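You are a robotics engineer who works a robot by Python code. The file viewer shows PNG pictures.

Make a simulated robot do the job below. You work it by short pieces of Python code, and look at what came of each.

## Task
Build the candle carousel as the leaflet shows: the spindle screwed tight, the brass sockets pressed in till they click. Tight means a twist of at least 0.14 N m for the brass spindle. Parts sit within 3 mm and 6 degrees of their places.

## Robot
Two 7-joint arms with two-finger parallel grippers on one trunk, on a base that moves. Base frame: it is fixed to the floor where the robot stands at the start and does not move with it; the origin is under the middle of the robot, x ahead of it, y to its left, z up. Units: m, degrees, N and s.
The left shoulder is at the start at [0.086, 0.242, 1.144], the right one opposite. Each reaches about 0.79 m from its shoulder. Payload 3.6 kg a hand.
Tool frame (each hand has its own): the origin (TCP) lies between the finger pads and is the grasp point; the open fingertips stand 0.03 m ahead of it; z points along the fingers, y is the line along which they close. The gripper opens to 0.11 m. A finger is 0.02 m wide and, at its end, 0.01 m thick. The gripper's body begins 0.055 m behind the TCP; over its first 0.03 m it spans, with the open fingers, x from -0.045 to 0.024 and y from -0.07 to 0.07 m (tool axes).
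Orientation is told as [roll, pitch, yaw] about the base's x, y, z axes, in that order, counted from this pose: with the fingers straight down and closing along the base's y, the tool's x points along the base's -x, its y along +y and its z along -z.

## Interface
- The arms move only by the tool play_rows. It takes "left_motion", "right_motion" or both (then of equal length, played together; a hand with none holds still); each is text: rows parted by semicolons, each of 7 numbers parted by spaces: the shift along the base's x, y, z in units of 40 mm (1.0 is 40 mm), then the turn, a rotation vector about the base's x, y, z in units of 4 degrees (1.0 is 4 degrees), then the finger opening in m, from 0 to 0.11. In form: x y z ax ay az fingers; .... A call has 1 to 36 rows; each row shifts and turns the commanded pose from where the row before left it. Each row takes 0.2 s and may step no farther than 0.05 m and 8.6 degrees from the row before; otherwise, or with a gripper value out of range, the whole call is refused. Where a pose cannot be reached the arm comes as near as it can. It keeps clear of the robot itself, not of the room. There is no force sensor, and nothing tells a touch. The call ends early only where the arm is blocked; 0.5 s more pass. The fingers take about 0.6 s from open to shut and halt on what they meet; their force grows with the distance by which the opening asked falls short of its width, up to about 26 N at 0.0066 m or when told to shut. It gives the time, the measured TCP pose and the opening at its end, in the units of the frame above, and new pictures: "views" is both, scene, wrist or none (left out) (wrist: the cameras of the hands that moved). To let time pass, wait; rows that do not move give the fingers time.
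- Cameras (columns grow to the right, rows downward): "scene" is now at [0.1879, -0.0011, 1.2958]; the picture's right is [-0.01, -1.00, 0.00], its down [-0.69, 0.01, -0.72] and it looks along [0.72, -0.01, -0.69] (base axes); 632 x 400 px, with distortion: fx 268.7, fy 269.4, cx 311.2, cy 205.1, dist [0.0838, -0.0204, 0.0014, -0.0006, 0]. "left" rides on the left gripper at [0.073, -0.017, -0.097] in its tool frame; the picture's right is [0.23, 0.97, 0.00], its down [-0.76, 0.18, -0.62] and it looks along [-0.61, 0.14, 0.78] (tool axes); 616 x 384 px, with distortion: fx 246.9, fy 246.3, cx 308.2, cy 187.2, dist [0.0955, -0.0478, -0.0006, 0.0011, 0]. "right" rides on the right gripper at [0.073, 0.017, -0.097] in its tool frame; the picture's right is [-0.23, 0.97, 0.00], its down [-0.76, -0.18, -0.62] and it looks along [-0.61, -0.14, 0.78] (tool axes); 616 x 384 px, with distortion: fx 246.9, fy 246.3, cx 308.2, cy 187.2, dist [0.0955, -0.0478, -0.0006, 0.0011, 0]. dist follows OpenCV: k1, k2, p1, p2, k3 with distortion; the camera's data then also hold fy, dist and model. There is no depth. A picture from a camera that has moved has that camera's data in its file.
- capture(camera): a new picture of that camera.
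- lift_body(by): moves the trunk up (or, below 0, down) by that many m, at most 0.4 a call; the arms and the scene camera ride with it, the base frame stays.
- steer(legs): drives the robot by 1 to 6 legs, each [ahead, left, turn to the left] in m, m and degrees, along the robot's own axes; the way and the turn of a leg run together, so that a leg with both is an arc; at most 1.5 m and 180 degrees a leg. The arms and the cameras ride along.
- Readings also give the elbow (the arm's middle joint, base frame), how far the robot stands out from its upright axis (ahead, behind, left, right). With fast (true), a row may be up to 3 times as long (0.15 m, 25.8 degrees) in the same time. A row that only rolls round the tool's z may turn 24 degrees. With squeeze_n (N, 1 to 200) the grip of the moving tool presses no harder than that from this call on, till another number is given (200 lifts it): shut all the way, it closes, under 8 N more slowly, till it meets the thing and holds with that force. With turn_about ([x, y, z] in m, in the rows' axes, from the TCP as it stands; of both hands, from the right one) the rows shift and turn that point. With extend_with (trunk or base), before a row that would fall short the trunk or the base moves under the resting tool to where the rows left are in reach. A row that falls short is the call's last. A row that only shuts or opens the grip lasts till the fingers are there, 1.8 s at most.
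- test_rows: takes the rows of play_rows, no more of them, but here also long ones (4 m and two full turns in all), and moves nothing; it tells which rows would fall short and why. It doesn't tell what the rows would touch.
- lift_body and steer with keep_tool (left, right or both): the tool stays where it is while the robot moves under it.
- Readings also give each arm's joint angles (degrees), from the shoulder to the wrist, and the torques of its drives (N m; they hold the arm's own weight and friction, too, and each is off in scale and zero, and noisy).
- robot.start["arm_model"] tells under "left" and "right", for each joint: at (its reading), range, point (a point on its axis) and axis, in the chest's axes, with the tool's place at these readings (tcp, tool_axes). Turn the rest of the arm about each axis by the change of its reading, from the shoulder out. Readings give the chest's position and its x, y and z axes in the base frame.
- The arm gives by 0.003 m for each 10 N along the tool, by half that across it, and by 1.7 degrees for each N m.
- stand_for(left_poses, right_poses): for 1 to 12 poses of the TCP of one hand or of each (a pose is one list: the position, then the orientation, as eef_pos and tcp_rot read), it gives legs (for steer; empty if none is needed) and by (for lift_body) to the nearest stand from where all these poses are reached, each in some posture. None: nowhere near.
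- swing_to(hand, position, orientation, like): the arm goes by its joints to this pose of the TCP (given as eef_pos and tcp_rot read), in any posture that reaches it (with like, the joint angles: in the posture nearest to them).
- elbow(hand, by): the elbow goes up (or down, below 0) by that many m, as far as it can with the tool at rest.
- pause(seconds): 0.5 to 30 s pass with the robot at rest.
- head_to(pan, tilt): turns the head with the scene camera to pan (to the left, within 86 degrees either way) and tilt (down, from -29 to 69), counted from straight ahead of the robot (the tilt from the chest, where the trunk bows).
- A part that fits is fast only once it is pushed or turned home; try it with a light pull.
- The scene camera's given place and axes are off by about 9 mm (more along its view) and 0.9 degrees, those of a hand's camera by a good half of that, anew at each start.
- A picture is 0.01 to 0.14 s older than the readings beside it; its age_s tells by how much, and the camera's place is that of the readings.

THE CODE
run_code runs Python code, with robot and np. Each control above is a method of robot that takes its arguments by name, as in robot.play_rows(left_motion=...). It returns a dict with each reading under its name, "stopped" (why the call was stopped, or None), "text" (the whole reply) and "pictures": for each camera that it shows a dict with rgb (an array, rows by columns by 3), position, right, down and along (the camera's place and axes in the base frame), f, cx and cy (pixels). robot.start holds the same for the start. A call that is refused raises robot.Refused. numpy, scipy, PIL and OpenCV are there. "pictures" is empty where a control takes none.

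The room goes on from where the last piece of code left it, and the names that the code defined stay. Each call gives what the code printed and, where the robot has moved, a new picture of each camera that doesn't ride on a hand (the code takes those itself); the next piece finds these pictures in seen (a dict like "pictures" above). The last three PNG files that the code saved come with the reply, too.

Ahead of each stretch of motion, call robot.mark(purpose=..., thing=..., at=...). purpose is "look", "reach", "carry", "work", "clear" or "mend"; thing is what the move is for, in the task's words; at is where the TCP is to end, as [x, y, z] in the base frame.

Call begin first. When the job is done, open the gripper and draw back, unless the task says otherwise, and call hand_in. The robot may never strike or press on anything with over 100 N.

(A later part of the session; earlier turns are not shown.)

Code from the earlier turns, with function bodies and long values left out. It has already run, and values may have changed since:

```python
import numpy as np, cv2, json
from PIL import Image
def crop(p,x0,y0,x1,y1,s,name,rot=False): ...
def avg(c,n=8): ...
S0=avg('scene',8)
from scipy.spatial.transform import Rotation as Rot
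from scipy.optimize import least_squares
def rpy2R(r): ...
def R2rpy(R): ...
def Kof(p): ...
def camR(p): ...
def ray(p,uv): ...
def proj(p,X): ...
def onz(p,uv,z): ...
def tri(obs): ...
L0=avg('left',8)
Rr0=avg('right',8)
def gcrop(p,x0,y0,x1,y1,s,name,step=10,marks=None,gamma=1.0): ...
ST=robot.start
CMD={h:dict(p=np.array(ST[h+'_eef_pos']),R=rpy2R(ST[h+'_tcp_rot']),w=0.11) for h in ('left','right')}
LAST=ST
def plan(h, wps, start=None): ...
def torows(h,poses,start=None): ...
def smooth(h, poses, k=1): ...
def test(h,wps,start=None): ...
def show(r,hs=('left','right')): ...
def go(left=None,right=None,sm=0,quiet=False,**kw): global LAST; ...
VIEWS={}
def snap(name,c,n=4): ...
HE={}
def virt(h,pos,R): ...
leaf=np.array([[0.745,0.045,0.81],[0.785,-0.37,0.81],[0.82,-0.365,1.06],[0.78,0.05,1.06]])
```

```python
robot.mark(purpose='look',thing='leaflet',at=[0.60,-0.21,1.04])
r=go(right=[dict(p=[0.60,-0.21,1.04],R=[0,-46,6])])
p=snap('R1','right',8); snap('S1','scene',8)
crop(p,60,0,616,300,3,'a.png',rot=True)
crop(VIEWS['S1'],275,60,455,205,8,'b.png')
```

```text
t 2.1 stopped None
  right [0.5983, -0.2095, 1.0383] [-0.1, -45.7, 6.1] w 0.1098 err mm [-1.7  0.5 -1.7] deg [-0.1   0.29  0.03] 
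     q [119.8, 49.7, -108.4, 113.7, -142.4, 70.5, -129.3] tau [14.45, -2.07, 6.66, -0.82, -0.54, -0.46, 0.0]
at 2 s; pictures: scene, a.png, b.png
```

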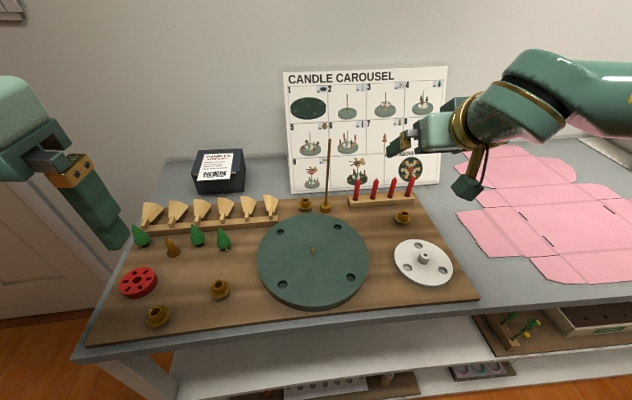

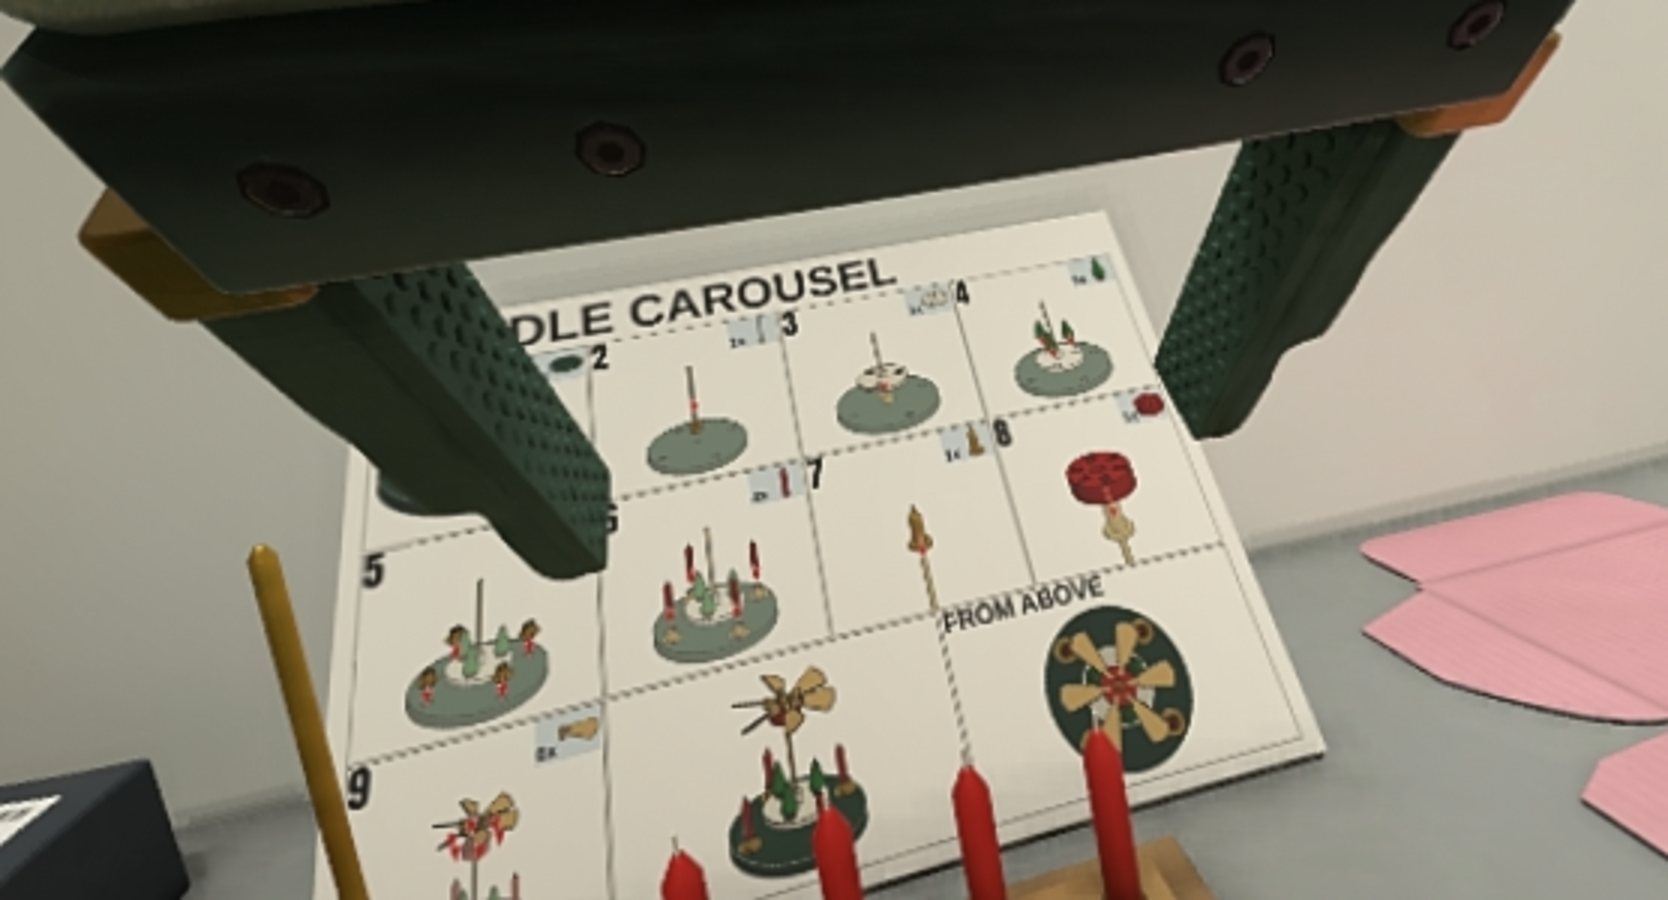

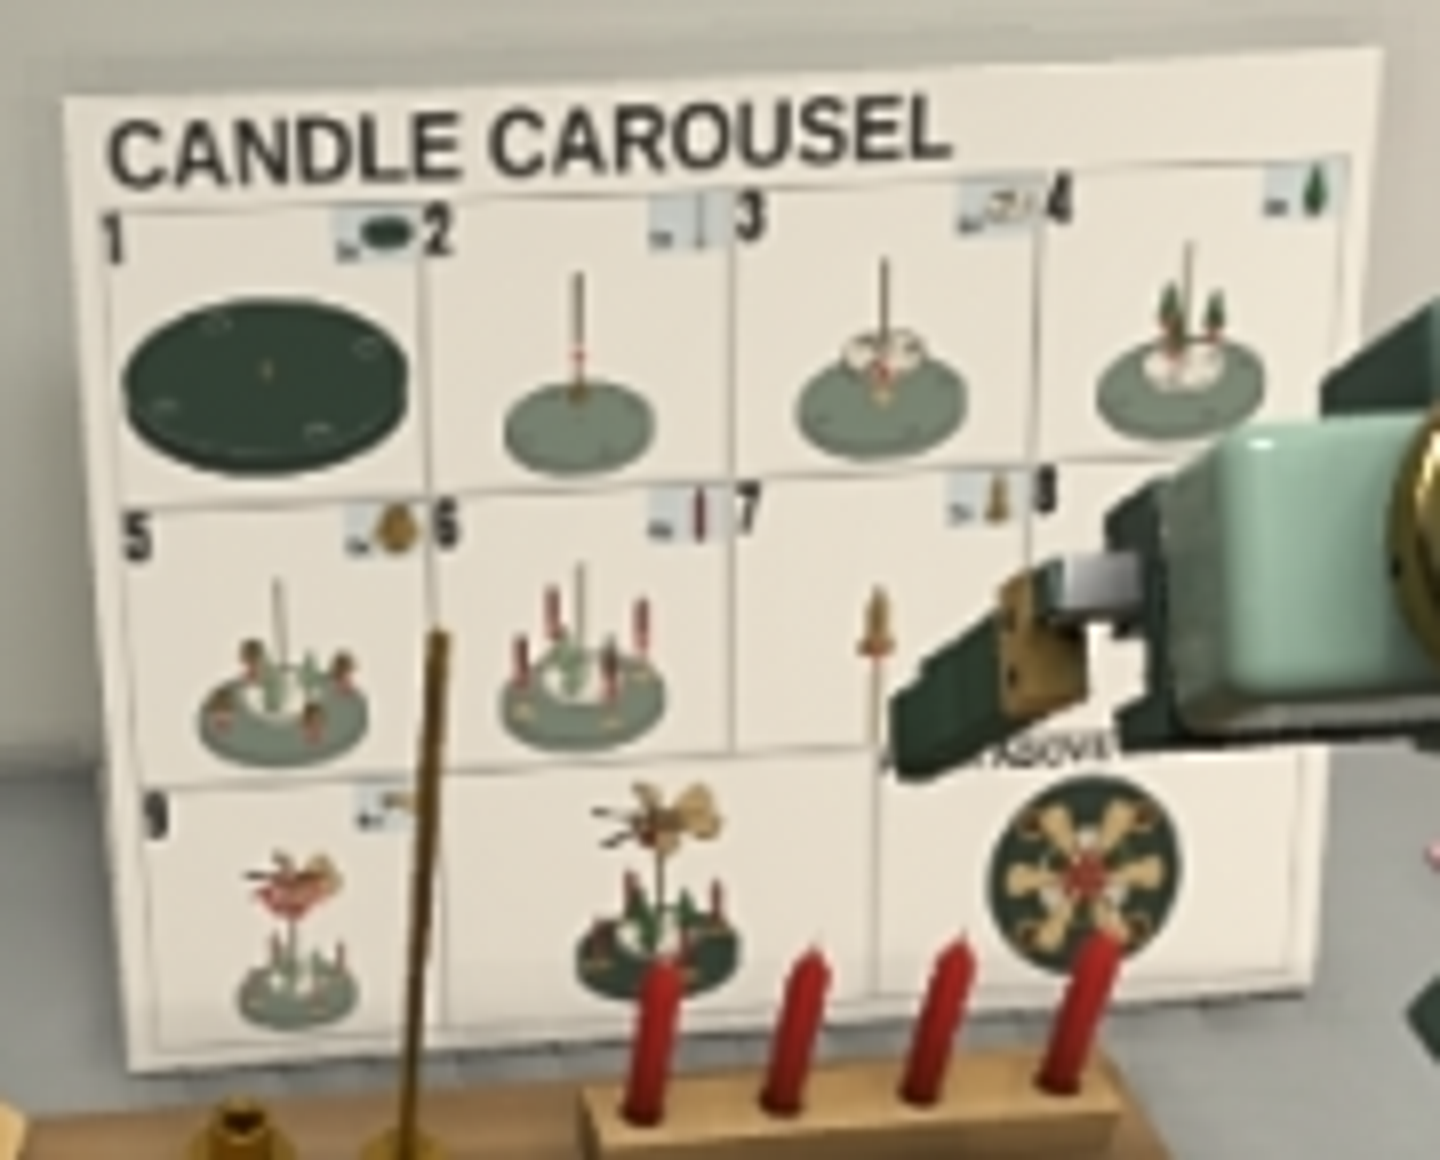

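```python
p=VIEWS['R1']
crop(p,215,160,410,235,8,'a.png',rot=True)
crop(p,190,0,400,130,7,'b.png',rot=True)
crop(p,340,0,510,150,8,'c.png',rot=True)
```

```text
at 2 s; pictures: a.png, b.png, c.png
```

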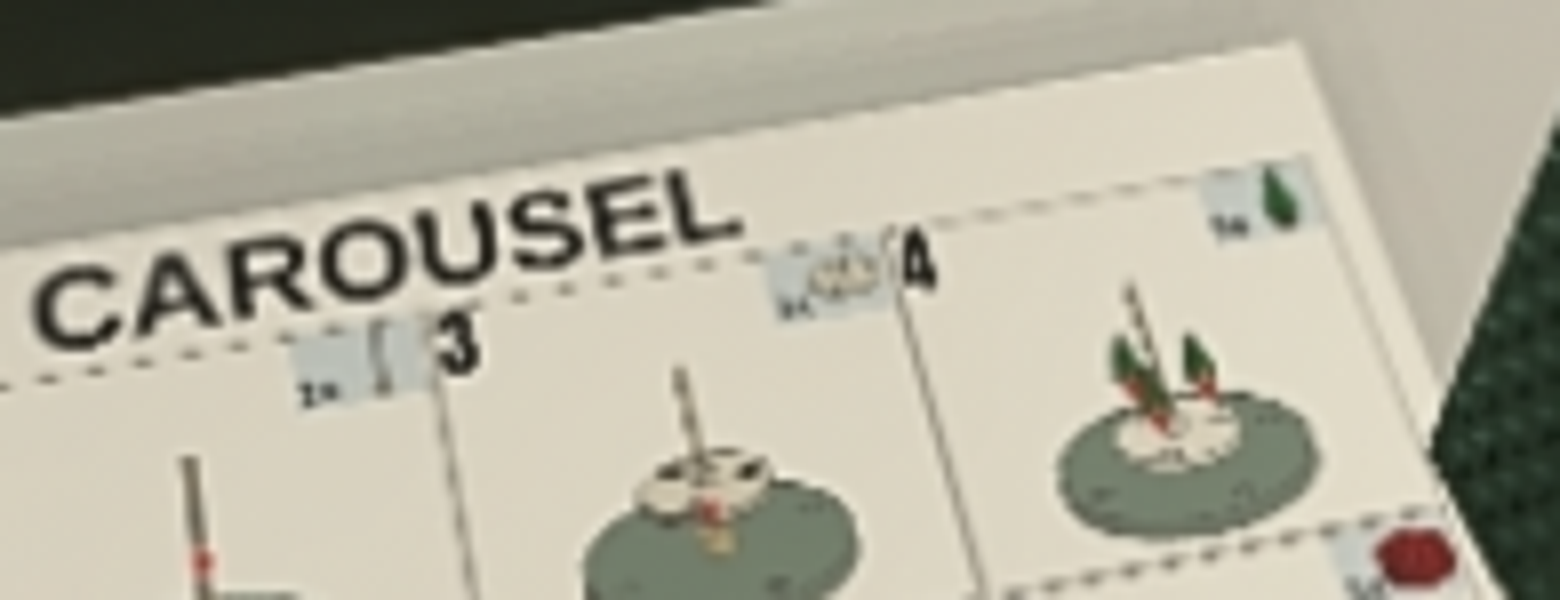

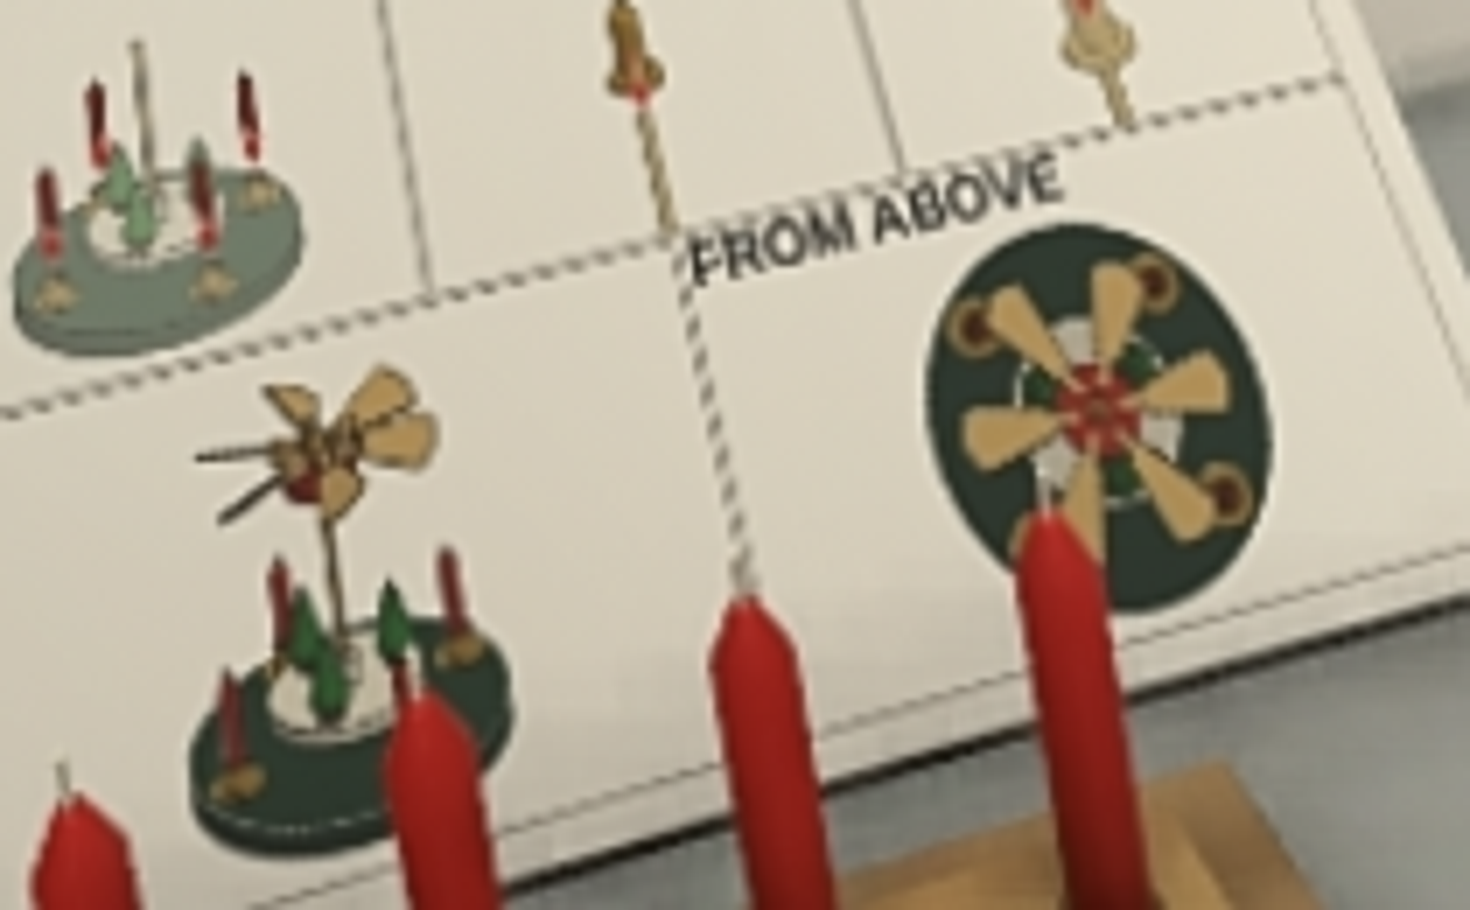

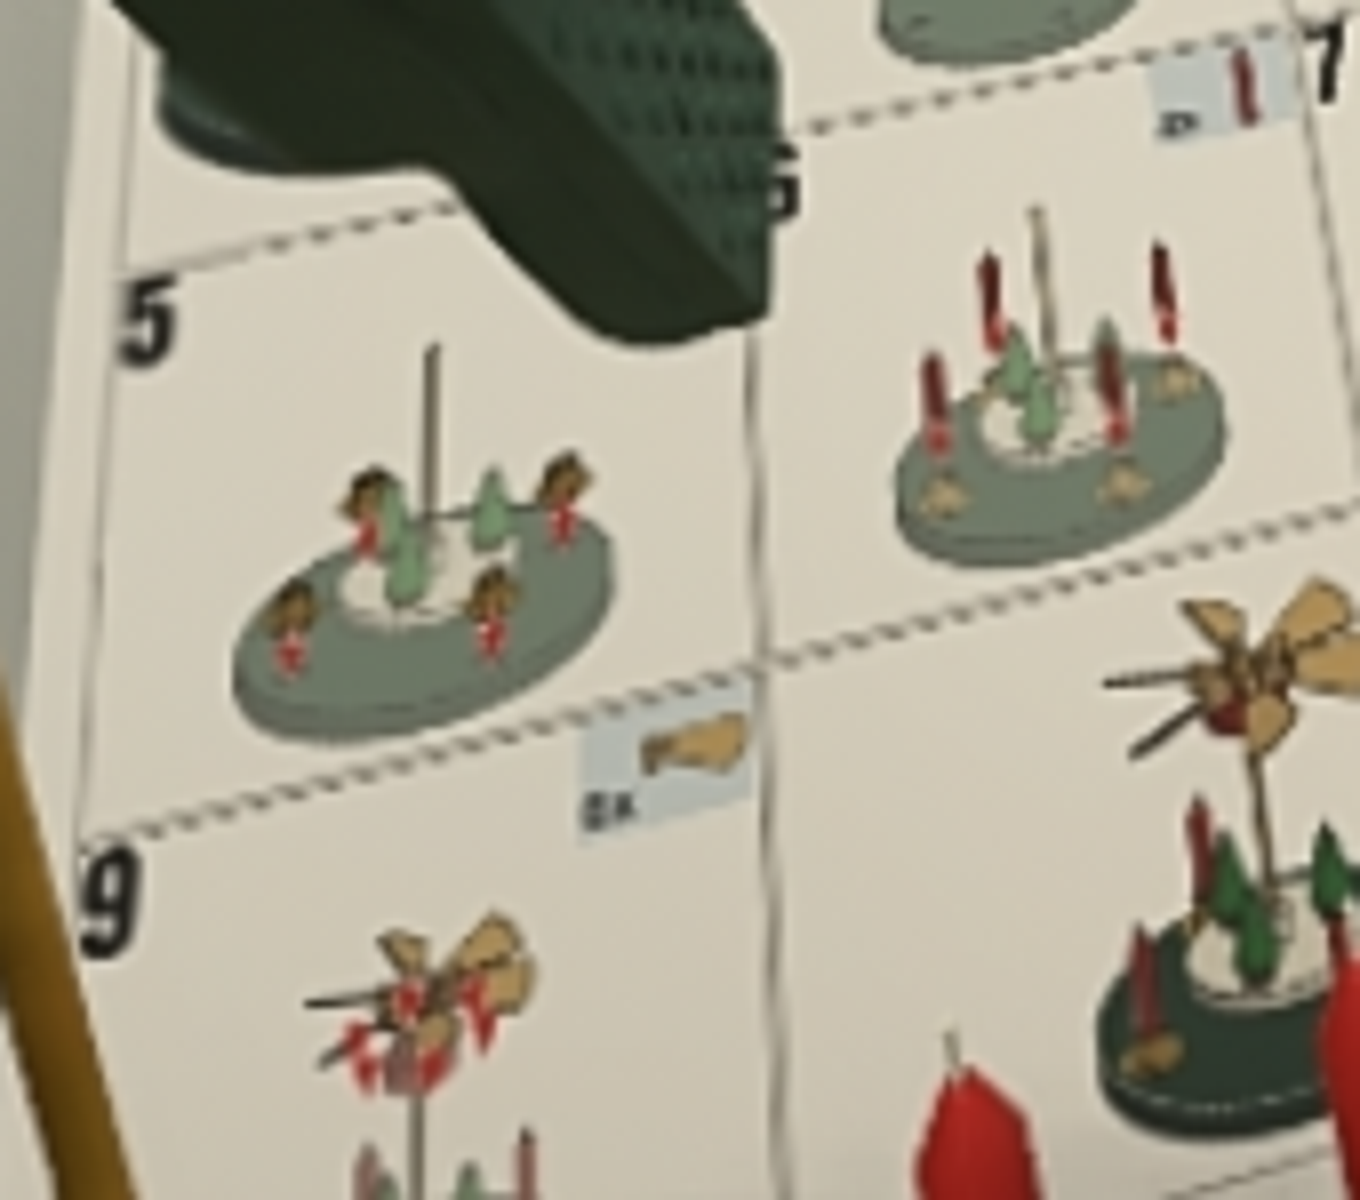

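```python
for nm in ('L0','R0','R1'):
    p=VIEWS[nm]; print(nm,p['position'],p['tR'].T@(p['position']-p['tp']),Rot.from_matrix(p['tR'].T@camR(p)).as_euler('xyz',degrees=True))
print(LAST['text'])
print({k:v for k,v in VIEWS['S1'].items() if k!='rgb'})
p=robot.capture(camera='left')['pictures']['left']; print({k:v for k,v in p.items() if k!='rgb'})
AM=ST['arm_model']
def fk(h,q,r=None,all=False):
    r=r or LAST; m=AM[h]; T=np.eye(4); pts=[]
    for i in range(7):
        a=np.array(m['axis'][i]);a/=np.linalg.norm(a);pt=np.array(m['point'][i])
        pts.append((T[:3,:3]@pt+T[:3,3],T[:3,:3]@a))
        Ri=Rot.from_rotvec(a*np.radians(q[i]-m['at'][i])).as_matrix(); Ti=np.eye(4);Ti[:3,:3]=Ri;Ti[:3,3]=pt-Ri@pt; T=T@Ti
    C=np.array(r['chest axes']).T; c=np.array(r['chest position'])
    pos=c+C@(T[:3,:3]@np.array(m['tcp'])+T[:3,3]); R=C@T[:3,:3]@np.array(m['tool_axes']).T
    if all: return pos,R,[(c+C@a,C@b) for a,b in pts]
    return pos,R
for r in (ST,LAST):
  for h in ('left','right'):
    pos,R=fk(h,r[h+'_joint angles'],r); print(h,pos,R2rpy(R),r[h+'_eef_pos'],r[h+'_tcp_rot'])
```

```text
L0 [0.2717 0.2093 1.2152] [ 0.0742 -0.017  -0.0957] [-38.5735   0.2046  76.8273]
R0 [ 0.3267 -0.0817  1.2434] [ 0.0746  0.0149 -0.0963] [-38.4617   0.0658 103.1358]
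R1 [ 0.477  -0.2074  1.0548] [ 0.0723  0.0148 -0.0977] [-38.5661  -0.0873 103.3043]
t: 2.1
left_eef_pos: [0.346, 0.226, 1.1196]
left_tcp_rot: [-0.2, 0.0, 0.1]
left_width: 0.1099
left_joint angles: [134.8, 58.1, -91.7, 130.2, 163.9, -122.5, 116.7]
left_joint torques: [9.42, -3.46, 5.52, -2.62, 0.02, 0.05, -0.01]
left_elbow: [0.2448, 0.4908, 1.2496]
right_eef_pos: [0.5983, -0.2095, 1.0383]
right_tcp_rot: [-0.1, -45.7, 6.1]
right_width: 0.1098
right_joint angles: [119.8, 49.7, -108.4, 113.7, -142.4, 70.5, -129.3]
right_joint torques: [14.45, -2.07, 6.66, -0.82, -0.54, -0.46, 0.0]
right_elbow: [0.299, -0.4618, 1.2092]
right joints allow a turn about the tool's z of: [330.0, -70.0]
trunk travel left (down, up): [-0.261, 0.502]
robot x, y, heading: [0.0012, -0.0048, -0.2]
stands out: [0.632, 0.27, 0.554, 0.532]
chest position: [0.0669, 0.0004, 1.147]
chest axes: [[0.9827, -0.0001, -0.1853], [0.0, 1.0, -0.0001], [0.1853, 0.0001, 0.9827]]
head pan, tilt: [-0.8, 43.8]
{'position': array([ 0.1879, -0.0011,  1.2958]), 'right': array([-0.0133, -0.9999,  0.0001]), 'down': array([-0.6927,  0.0091, -0.7212]), 'along': array([ 0.7211, -0.0097, -0.6928]), 'f': 268.7, 'cx': 311.2, 'cy': 205.1, 'fy': 269.4, 'dist': array([ 0.0838, -0.0204,  0.0014, -0.0006,  0.    ]), 'model': 'radial', 'age_s': 0.024, 'cam': 'scene', 'chest': array([0.0669, 0.0004, 1.147 ]), 'chestR': array([[ 0.9827,  0.    ,  0.1853],
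       [-0.0001,  1.    ,  0.0001],
       [-0.1853, -0.0001,  0.9827]])}
{'position': array([0.2719, 0.2092, 1.2154]), 'right': array([-0.2296,  0.9733,  0.    ]), 'down': array([0.7616, 0.1796, 0.6227]), 'along': array([ 0.606 ,  0.1429, -0.7826]), 'f': 246.9, 'cx': 308.2, 'cy': 187.2, 'fy': 246.3, 'dist': array([ 0.0955, -0.0478, -0.0006,  0.0011,  0.    ]), 'model': 'radial', 'age_s': 0.018}
left [0.3437 0.2264 1.1182] [-0.0311  0.0161  0.0237] [0.3459, 0.2261, 1.1194] [-0.2, 0.0, 0.1]
right [ 0.3992 -0.0972  1.1468] [ 0.0146  0.0016 -0.0543] [0.4013, -0.0966, 1.1471] [0.0, 0.0, 0.0]
left [0.3438 0.2264 1.1186] [-0.0317 -0.0839  0.0209] [0.346, 0.226, 1.1196] [-0.2, 0.0, 0.1]
right [ 0.597  -0.2106  1.0396] [ -0.0954 -45.6347   6.0475] [0.5983, -0.2095, 1.0383] [-0.1, -45.7, 6.1]
at 2 s; pictures: none, as the robot has not moved
```

```python
from scipy.ndimage import map_coordinates, gaussian_filter
NOM={'left':dict(t=np.array([0.073,-0.017,-0.097]),R=Rot.from_euler('xyz',[-38.5,0,76.8],degrees=True).as_matrix()),
     'right':dict(t=np.array([0.073,0.017,-0.097]),R=Rot.from_euler('xyz',[-38.5,0,103.2],degrees=True).as_matrix())}
def toolpose(p):
    n=NOM[p['cam']]; R=camR(p)@n['R'].T; return np.array(p['position'])-R@n['t'],R
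CAL={c:np.zeros(6) for c in ('scene','left','right')}   # shift (m) and turn (rad) in the camera's own axes
def cpose(p,cal=None):
    d=(cal or CAL)[p['cam']]
    if '_R' not in p: p['_R']=camR(p)
    R=p['_R']; o=np.array(p['position'])+R@d[:3]; R=R@Rot.from_rotvec(d[3:]).as_matrix()
    return o,R
def projc(p,Xc):
    x=Xc[:,0]/Xc[:,2];y=Xc[:,1]/Xc[:,2];k1,k2,p1,p2,k3=p['dist'];r2=np.minimum(x*x+y*y,3.2);f=1+k1*r2+k2*r2*r2
    return np.stack([p['f']*(x*f+2*p1*x*y+p2*(r2+2*x*x))+p['cx'],p['fy']*(y*f+p1*(r2+2*y*y)+2*p2*x*y)+p['cy']],1)
def proj(p,X,cal=None):
    if isinstance(p,str): p=VIEWS[p]
    o,R=cpose(p,cal); return projc(p,(np.atleast_2d(np.array(X,float))-o)@R)
def undist(p,uv):
    uv=np.array(uv,float).reshape(-1,1,2)
    n=cv2.undistortPointsIter(uv,Kof(p),np.array(p['dist'],float),None,None,(3,50,1e-9))[:,0]
    return np.c_[n,np.ones(len(n))]
def ray(p,uv):
    if isinstance(p,str): p=VIEWS[p]
    o,R=cpose(p); d=R@undist(p,uv)[0]; return o,d/np.linalg.norm(d)
def virt(h,pos,R):
    if np.shape(R)==(3,): R=rpy2R(R)
    p={k:v for k,v in VIEWS['L0' if h=='left' else 'R0'].items() if k[0]!='_'}; p['position']=np.array(pos)+R@NOM[h]['t']; M=R@NOM[h]['R']
    p['right'],p['down'],p['along']=M[:,0],M[:,1],M[:,2]; return p
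for nm in ('L0','R0','R1'):
    t,R=toolpose(VIEWS[nm]); print(nm,t,R2rpy(R))
gcrop(VIEWS['S1'],250,195,460,315,7,'a.png')
gcrop(VIEWS['S1'],110,190,290,335,8,'b.png')
gcrop(VIEWS['R1'],170,0,560,240,4,'c.png',20)
```

```text
L0 [0.3447 0.2264 1.1182] [ 0.0159 -0.0249  0.0726]
R0 [ 0.3997 -0.0985  1.1464] [0.0728 0.0223 0.0642]
R1 [ 0.5985 -0.212   1.0394] [ -0.0933 -45.7445   5.9508]
at 2 s; pictures: a.png, b.png, c.png
```

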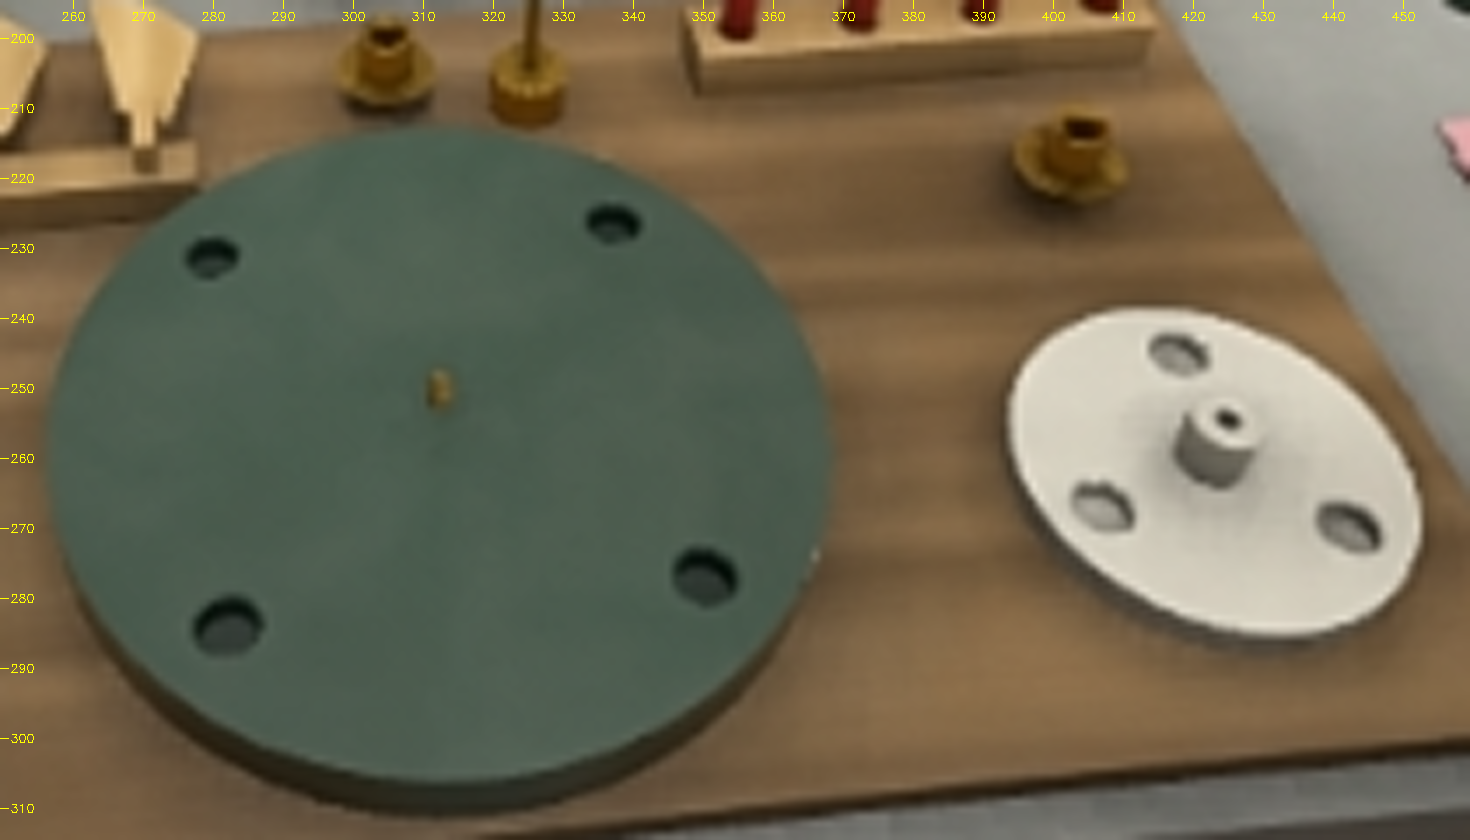

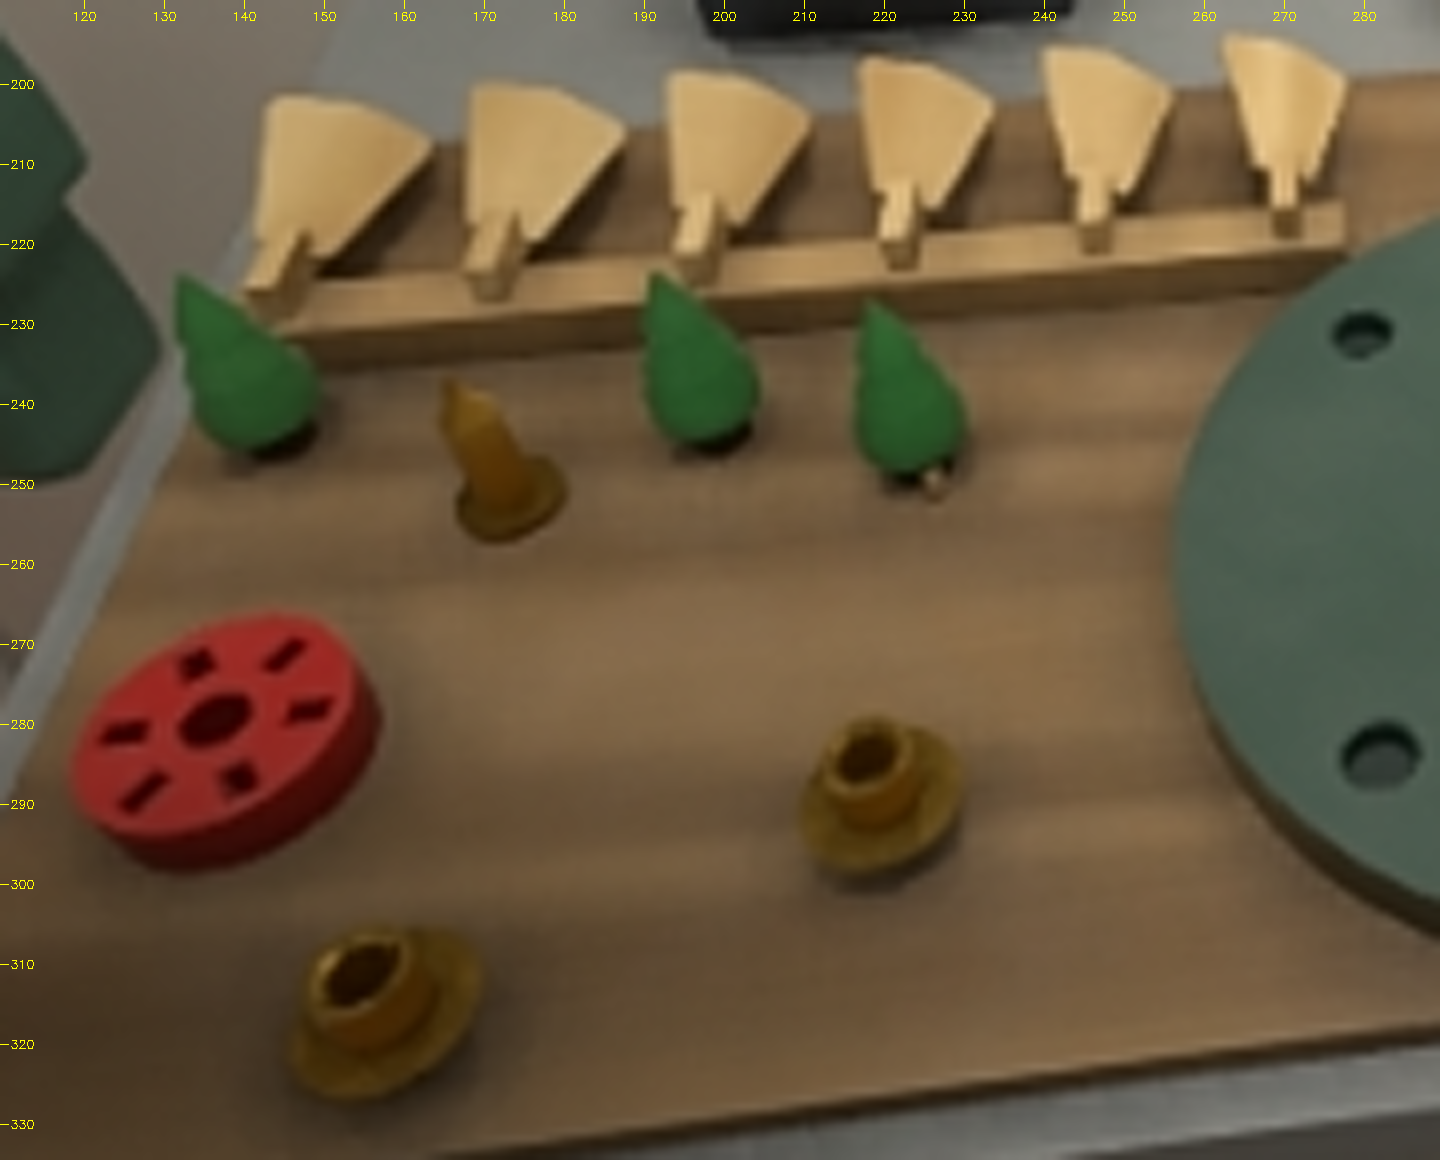

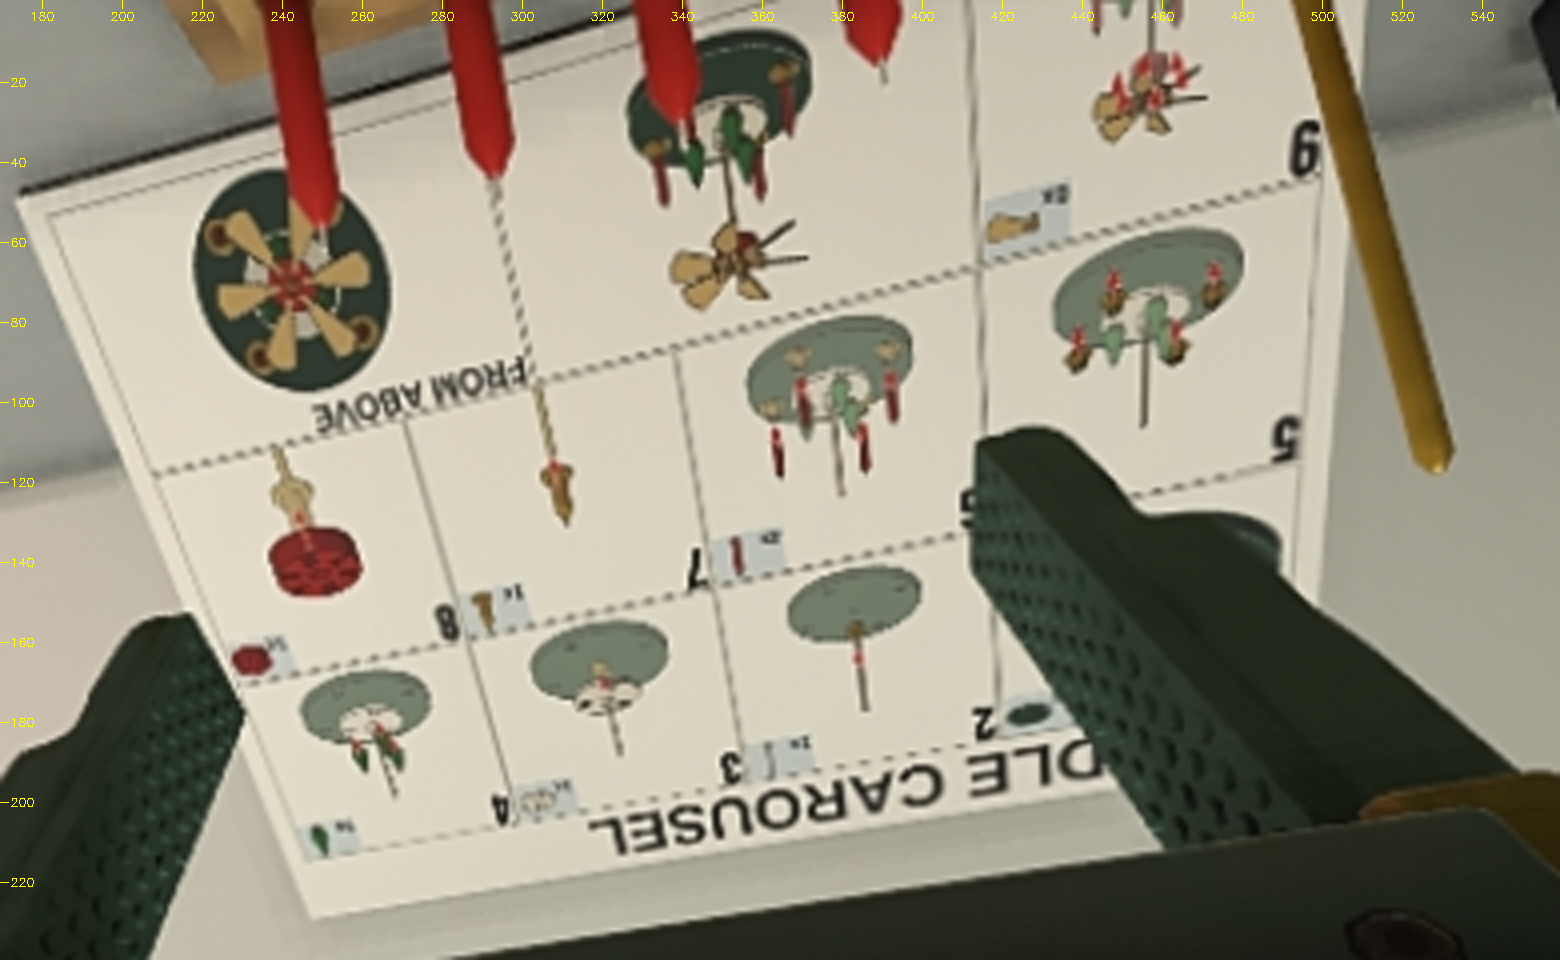

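```python
# generic bundle adjustment: named parameters, point observations, circle edge observations
PAR={}; PRI={}; PTS={}; POBS=[]; CIRC={}; EOBS={}; EXTRA=[]
def addpt(name,obs,z=None,sig=0.4):
    X,_=tri([(v,uv) for v,uv in obs]) if len(obs)>1 else (onz(obs[0][0],obs[0][1],PAR[z]),0)
    PAR[name+'.x'],PAR[name+'.y']=X[0],X[1]
    zn=z or name+'.z'
    if zn not in PAR: PAR[zn]=X[2]
    PTS[name]=(lambda P,n=name,zn=zn:np.array([P[n+'.x'],P[n+'.y'],P[zn]]))
    for v,uv in obs: POBS.append((name,v,np.array(uv,float),sig))
def onz(p,uv,z):
    o,d=ray(p,uv); return o+d*(z-o[2])/d[2]
VD={}   # per-view pose corrections (world shift, world turn)
def vpose(v,P):
    p=VIEWS[v]; c=p['cam']
    if '_R' not in p: p['_R']=camR(p)
    d=np.array([P[f'{c}.{i}'] for i in range(6)]); R=p['_R']; o=np.array(p['position'])+R@d[:3]; R=R@cv2.Rodrigues(d[3:])[0]
    if f'{v}.v0' in P:
        e=np.array([P[f'{v}.v{i}'] for i in range(6)]); o=o+e[:3]; R=cv2.Rodrigues(e[3:])[0]@R
    return o,R
for c,s,a in (('scene',0.008,0.7),('left',0.004,0.4),('right',0.004,0.4)):
    for i in range(6): PAR[f'{c}.{i}']=0.; PRI[f'{c}.{i}']=(0,s if i<3 else np.radians(a))
def circ_res(p,o,R,C,r,n):
    d=n@R.T; t=(C[2]-o[2])/d[:,2]; X=o[:2]+d[:,:2]*t[:,None]; v=X-C[:2]; v/=np.linalg.norm(v,axis=1)[:,None]
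    Q=np.c_[C[:2]+r*v,np.full(len(v),C[2])]; T=np.c_[-v[:,1],v[:,0],np.zeros(len(v))]
    Qc=(Q-o)@R; Tc=T@R; l=np.cross(Qc,Tc); l/=np.linalg.norm(l[:,:2],axis=1)[:,None]
    return (l*n).sum(1)*p['f']
def residuals(P,detail=False,sel=None):
    out=[];VP={};det={}
    def vp(v):
        if v not in VP: VP[v]=vpose(v,P)
        return VP[v]
    for name,v,uv,sig in POBS:
        if sel and not sel(name,v): continue
        o,R=vp(v); e=projc(VIEWS[v],((PTS[name](P)-o)@R)[None])[0]-uv; out.append(e/sig); det[(name,v)]=e.round(2)
    for (name,v),(n,sig) in EOBS.items():
        if sel and not sel(name,v): continue
        o,R=vp(v); C,r=CIRC[name](P); e=circ_res(VIEWS[v],o,R,np.array(C),r,n); out.append(e/sig); det[(name,v)]=(len(e),round(float(e.mean()),2),round(float(e.std()),2))
    for f in EXTRA: out.append(np.atleast_1d(f(P)))
    out.append(np.array([(P[k]-m)/s for k,(m,s) in PRI.items()]))
    return det if detail else np.concatenate(out)
SD={}
def solve(free=None,sel=None,loss='soft_l1'):
    ks=[k for k in PAR if free is None or free(k)]; x0=np.array([PAR[k] for k in ks])
    def f(x):
        P=dict(PAR); P.update(zip(ks,x0+x*1e-3)); return np.r_[residuals(P,sel=sel),x*1e-3]
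    s=least_squares(f,np.zeros(len(ks)),loss=loss,f_scale=1.5,diff_step=None,max_nfev=40)
    PAR.update(zip(ks,map(float,x0+s.x*1e-3)))
    C=np.linalg.pinv(s.jac.T@s.jac); SD.update(zip(ks,np.sqrt(np.diag(C))*1e-3))
    for c in CAL: CAL[c]=np.array([PAR[f'{c}.{i}'] for i in range(6)])
    print('cost',round(s.cost,1),'n',len(s.fun))
def pcal():
    for c in CAL: print(c,(CAL[c][:3]*1000).round(1),np.degrees(CAL[c][3:]).round(2),'sd',np.round([SD.get(f'{c}.{i}',0)*1000 for i in range(3)],1),np.round([np.degrees(SD.get(f'{c}.{i}',0)) for i in range(3,6)],2))
def pp(*pre):
    print({k:(round(v,4),round(SD.get(k,0)*1000,1)) for k,v in PAR.items() if k.startswith(pre)})
addpt('hNL',[('S1',(282.1,284.0)),('L0',(181.2,104.3)),('R0',(409.8,62))],'bz')
addpt('hNR',[('S1',(350.3,276.9)),('L0',(89.7,94)),('R0',(326.6,94))],'bz')
addpt('hFR',[('S1',(337.1,226.4)),('L0',(120.6,166.1)),('R0',(346.2,157.6))],'bz')
addpt('hFL',[('S1',(279.8,231.3))],'bz')
addpt('hubc',[('S1',(136.5,279.6)),('L0',(342.2,146.3)),('R0',(605.5,25))])
addpt('discc',[('S1',(425.1,254.4)),('R0',(248.5,141.6))])
addpt('dh1',[('S1',(407.1,267.0)),('L0',(17.5,94.4)),('R0',(264.8,124.3))],'dz')
addpt('dh2',[('S1',(417.9,245.0)),('L0',(7.5,122.5)),('R0',(256.3,154.5))],'dz')
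addpt('dh3',[('S1',(442.3,270.0)),('R0',(229,129.3))],'dz')
addpt('sA',[('S1',(154.8,311.3)),('L0',(316.6,104.3))],'sz')
addpt('sB',[('S1',(217.9,284.3)),('L0',(255.3,120.7)),('R0',(500.7,35.7))],'sz')
addpt('sC',[('S1',(304.9,199.6)),('R0',(388.2,184.3))],'sz')
addpt('sD',[('S1',(404.4,212.8)),('L0',(25.3,169.5)),('R0',(274.3,189))],'sz')
addpt('t1tip',[('S1',(132.0,223.8)),('L0',(345.5,205))],'tz',0.7)
addpt('t2tip',[('S1',(191.3,223.4)),('L0',(287.3,196)),('R0',(551,112.5))],'tz',0.7)
addpt('t3tip',[('S1',(218.2,226.8)),('L0',(257,186.5)),('R0',(511,115))],'tz',0.7)
addpt('captip',[('S1',(165.3,236.8)),('L0',(315,186)),('R0',(584,88.3))],None,0.7)
addpt('leafBR',[('S1',(438.0,183.6)),('R0',(242.5,234.5)),('R1',(173.5,49))],None,0.7)
addpt('leafTR',[('S1',(447.4,65.4)),('R1',(247,229.3))],None,0.7)
addpt('above',[('S1',(410.3,169.0)),('L0',(28,228.5)),('R1',(242.5,70.5))],None,0.6)
addpt('hub8',[('S0',(420.9,133.2)),('R1',(248.3,140))],None,0.6)
addpt('d2',[('S1',(346.9,113)),('R1',(383,150.3))],None,0.6)
addpt('d5',[('S1',(310.0,149.3)),('R1',(456.5,72))],None,0.7)
addpt('sptip',[('S1',(329.4,138.0)),('R1',(529,117.5))],None,0.6)
addpt('boardNR',[('S1',(479.3,297.8)),('R0',(190.5,106.5))],'boardz',1)
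addpt('boardNL',[('S1',(85.5,345.3)),('L0',(384.5,88))],'boardz',1)
solve(); pcal(); pp('h','b','d','s','t','c','l')
print(residuals(PAR,True))
```

```text
cost 9.3 n 231
scene [-2.9  9.5  3.6] [ 0.47  0.29 -1.04] sd [3.6 3.3 3.4] [0.31 0.24 0.2 ]
left [-1.5 -1.1 -7. ] [ 0.18 -0.27  0.26] sd [3.8 3.2 2.8] [0.32 0.23 0.2 ]
right [ 1.8  1.4 -3.6] [-0.24 -0.11  0.07] sd [3.6 3.  1.7] [0.29 0.24 0.22]
{'scene.0': (-0.0029, np.float64(3.6)), 'scene.1': (0.0095, np.float64(3.3)), 'scene.2': (0.0036, np.float64(3.4)), 'scene.3': (0.0082, np.float64(5.4)), 'scene.4': (0.005, np.float64(4.1)), 'scene.5': (-0.0182, np.float64(3.5)), 'left.0': (-0.0015, np.float64(3.8)), 'left.1': (-0.0011, np.float64(3.2)), 'left.2': (-0.007, np.float64(2.8)), 'left.3': (0.0032, np.float64(5.5)), 'left.4': (-0.0047, np.float64(3.9)), 'left.5': (0.0045, np.float64(3.5)), 'hNL.x': (0.4498, np.float64(3.7)), 'hNL.y': (0.0469, np.float64(3.2)), 'bz': (0.8337, np.float64(5.3)), 'hNR.x': (0.4654, np.float64(3.9)), 'hNR.y': (-0.0815, np.float64(3.8)), 'hFR.x': (0.5934, np.float64(5.4)), 'hFR.y': (-0.0666, np.float64(3.7)), 'hFL.x': (0.5779, np.float64(5.4)), 'hFL.y': (0.0621, np.float64(3.3)), 'hubc.x': (0.4625, np.float64(4.1)), 'hubc.y': (0.3126, np.float64(5.4)), 'hubc.z': (0.8327, np.float64(5.9)), 'discc.x': (0.5127, np.float64(5.2)), 'discc.y': (-0.2348, np.float64(5.9)), 'discc.z': (0.8436, np.float64(7.0)), 'dh1.x': (0.496, np.float64(4.3)), 'dh1.y': (-0.2003, np.float64(5.1)), 'dz': (0.8232, np.float64(5.6)), 'dh2.x': (0.552, np.float64(5.1)), 'dh2.y': (-0.2383, np.float64(5.6)), 'dh3.x': (0.4909, np.float64(4.3)), 'dh3.y': (-0.2675, np.float64(6.0)), 'sA.x': (0.3971, np.float64(3.5)), 'sA.y': (0.2492, np.float64(4.4)), 'sz': (0.844, np.float64(5.2)), 'sB.x': (0.4438, np.float64(3.7)), 'sB.y':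 (0.1609, np.float64(3.6)), 'sC.x': (0.6711, np.float64(6.6)), 'sC.y': (0.0079, np.float64(3.3)), 'sD.x': (0.6297, np.float64(6.0)), 'sD.y': (-0.224, np.float64(5.4)), 't1tip.x': (0.5555, np.float64(5.1)), 't1tip.y': (0.3442, np.float64(5.8)), 'tz': (0.8799, np.float64(4.9)), 't2tip.x': (0.5575, np.float64(4.9)), 't2tip.y': (0.2339, np.float64(4.4)), 't3tip.x': (0.548, np.float64(4.7)), 't3tip.y': (0.1787, np.float64(3.8)), 'captip.x': (0.5361, np.float64(4.8)), 'captip.y': (0.2807, np.float64(5.0)), 'captip.z': (0.8651, np.float64(5.5)), 'leafBR.x': (0.7878, np.float64(18.4)), 'leafBR.y': (-0.3684, np.float64(11.4)), 'leafBR.z': (0.8063, np.float64(13.8)), 'leafTR.x': (0.9384, np.float64(7.8)), 'leafTR.y': (-0.352, np.float64(5.1)), 'leafTR.z': (1.0652, np.float64(3.4)), 'hub8.x': (0.853, np.float64(9.8)), 'hub8.y': (-0.3038, np.float64(5.1)), 'hub8.z': (0.925, np.float64(4.3)), 'd2.x': (0.8585, np.float64(4.9)), 'd2.y': (-0.0989, np.float64(3.6)), 'd2.z': (0.978, np.float64(3.4)), 'd5.x': (0.8033, np.float64(4.2)), 'd5.y': (-0.0042, np.float64(3.8)), 'd5.z': (0.9044, np.float64(3.9)), 'sptip.x': (0.6722, np.float64(2.2)), 'sptip.y': (-0.0417, np.float64(3.4)), 'sptip.z': (1.0115, np.float64(3.0)), 'boardNR.x': (0.4421, np.float64(4.6)), 'boardNR.y': (-0.3214, np.float64(7.6)), 'boardz': (0.8085, np.float64(8.0)), 'boardNL.x': (0.3618, np.float64(4.1)), 'boardNL.y': (0.3517, np.float64(6.6))}
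{('hNL', 'S1'): array([ 0.14, -0.07]), ('hNL', 'L0'): array([-0.06,  0.14]), ('hNL', 'R0'): array([ 0.09, -0.17]), ('hNR', 'S1'): array([-0.03, -0.09]), ('hNR', 'L0'): array([-0.07,  0.01]), ('hNR', 'R0'): array([ 0.05, -0.06]), ('hFR', 'S1'): array([0.2 , 0.11]), ('hFR', 'L0'): array([ 0.28, -0.  ]), ('hFR', 'R0'): array([-0.13,  0.04]), ('hFL', 'S1'): array([-0., -0.]), ('hubc', 'S1'): array([ 0.05, -0.06]), ('hubc', 'L0'): array([ 0.05, -0.05]), ('hubc', 'R0'): array([ 0.01, -0.01]), ('discc', 'S1'): array([-0.11, -0.03]), ('discc', 'R0'): array([-0.11, -0.01]), ('dh1', 'S1'): array([0.08, 0.07]), ('dh1', 'L0'): array([-0.02,  0.08]), ('dh1', 'R0'): array([ 0.08, -0.03]), ('dh2', 'S1'): array([0.01, 0.06]), ('dh2', 'L0'): array([0.01, 0.15]), ('dh2', 'R0'): array([-0.05, -0.11]), ('dh3', 'S1'): array([-0.05,  0.  ]), ('dh3', 'R0'): array([-0.05,  0.  ]), ('sA', 'S1'): array([-0.02, -0.01]), ('sA', 'L0'): array([-0.02, -0.01]), ('sB', 'S1'): array([-0.12, -0.01]), ('sB', 'L0'): array([ 0.08, -0.29]), ('sB', 'R0'): array([-0.05,  0.2 ]), ('sC', 'S1'): array([-0.05,  0.12]), ('sC', 'R0'): array([-0.02,  0.09]), ('sD', 'S1'): array([-0.19, -0.15]), ('sD', 'L0'): array([-0.16, -0.36]), ('sD', 'R0'): array([0.15, 0.28]), ('t1tip', 'S1'): array([0.34, 0.4 ]), ('t1tip', 'L0'): array([0.3 , 0.29]), ('t2tip', 'S1'): array([-0.11,  0.15]), ('t2tip', 'L0'): array([-0.19, -0.05]), ('t2tip', 'R0'): array([0.1 , 0.16]), ('t3tip', 'S1'): array([0.03, 0.37]), ('t3tip', 'L0'): array([-0.15,  0.05]), ('t3tip', 'R0'): array([0.17, 0.21]), ('captip', 'S1'): array([-0.23, -0.14]), ('captip', 'L0'): array([-0.06,  0.41]), ('captip', 'R0'): array([-0.25, -0.38]), ('leafBR', 'S1'): array([ 0.09, -0.52]), ('leafBR', 'R0'): array([ 0.19, -0.04]), ('leafBR', 'R1'): array([-0.08, -0.15]), ('leafTR',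 'S1'): array([ 0.36, -0.03]), ('leafTR', 'R1'): array([ 0.24, -0.16]), ('above', 'S1'): array([0.03, 0.13]), ('above', 'L0'): array([ 0.02, -0.01]), ('above', 'R1'): array([0.02, 0.06]), ('hub8', 'S0'): array([-0.,  0.]), ('hub8', 'R1'): array([-0.,  0.]), ('d2', 'S1'): array([-0.01,  0.01]), ('d2', 'R1'): array([-0.  ,  0.01]), ('d5', 'S1'): array([ 0.05, -0.22]), ('d5', 'R1'): array([ 0. , -0.1]), ('sptip', 'S1'): array([ 0.03, -0.08]), ('sptip', 'R1'): array([ 0.  , -0.03]), ('boardNR', 'S1'): array([-0.33,  0.11]), ('boardNR', 'R0'): array([-0.31,  0.13]), ('boardNL', 'S1'): array([-0.17,  0.2 ]), ('boardNL', 'L0'): array([-0.25,  0.22])}
at 2 s; pictures: none, as the robot has not moved
```

```python
def pp(*pre):
    print(', '.join(f"{k}={v:.4f}({SD.get(k,0)*1000:.1f})" for k,v in PAR.items() if k.startswith(pre)))
def tproj(v,Xt):
    p=VIEWS[v] if isinstance(v,str) else v; t,R=toolpose(p); return proj(p,t+np.atleast_2d(Xt)@R.T)
tips=np.array([[sx*0.01,sy*0.055,0.03] for sx in(-1,1) for sy in (-1,1)])
def multi(items,name):
    ims=[]
    for it in items:
        gcrop(VIEWS[it[0]] if isinstance(it[0],str) else it[0],*it[1:6],'_t.png',**(it[6] if len(it)>6 else {})); ims.append(np.array(Image.open('_t.png')))
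    H=max(i.shape[0] for i in ims); Image.fromarray(np.hstack([np.pad(i,((0,H-i.shape[0]),(0,4),(0,0))) for i in ims])).save(name)
    import os; os.remove('_t.png')
m=tproj('R1',tips); print(m)
multi([('R1',170,140,260,240,8,dict(marks=m,gamma=0.55)),('R1',400,95,490,195,8,dict(marks=m,gamma=0.55))],'a.png')
m=tproj('L0',tips); print(m)
multi([('L0',145,105,235,205,8,dict(marks=m,gamma=0.55)),('L0',380,145,470,245,8,dict(marks=m,gamma=0.55))],'b.png')
multi([('R0',170,140,260,240,8,dict(gamma=0.55)),('R0',400,95,490,195,8,dict(gamma=0.55))],'c.png')
```

```text
[[228.0912 179.5593]
 [400.5991 145.2631]
 [213.645  153.8738]
 [400.8074 113.1329]]
[[219.5252 152.981 ]
 [388.1728 184.8447]
 [219.4638 122.4248]
 [402.0071 159.9203]]
at 2 s; pictures: a.png, b.png, c.png
```

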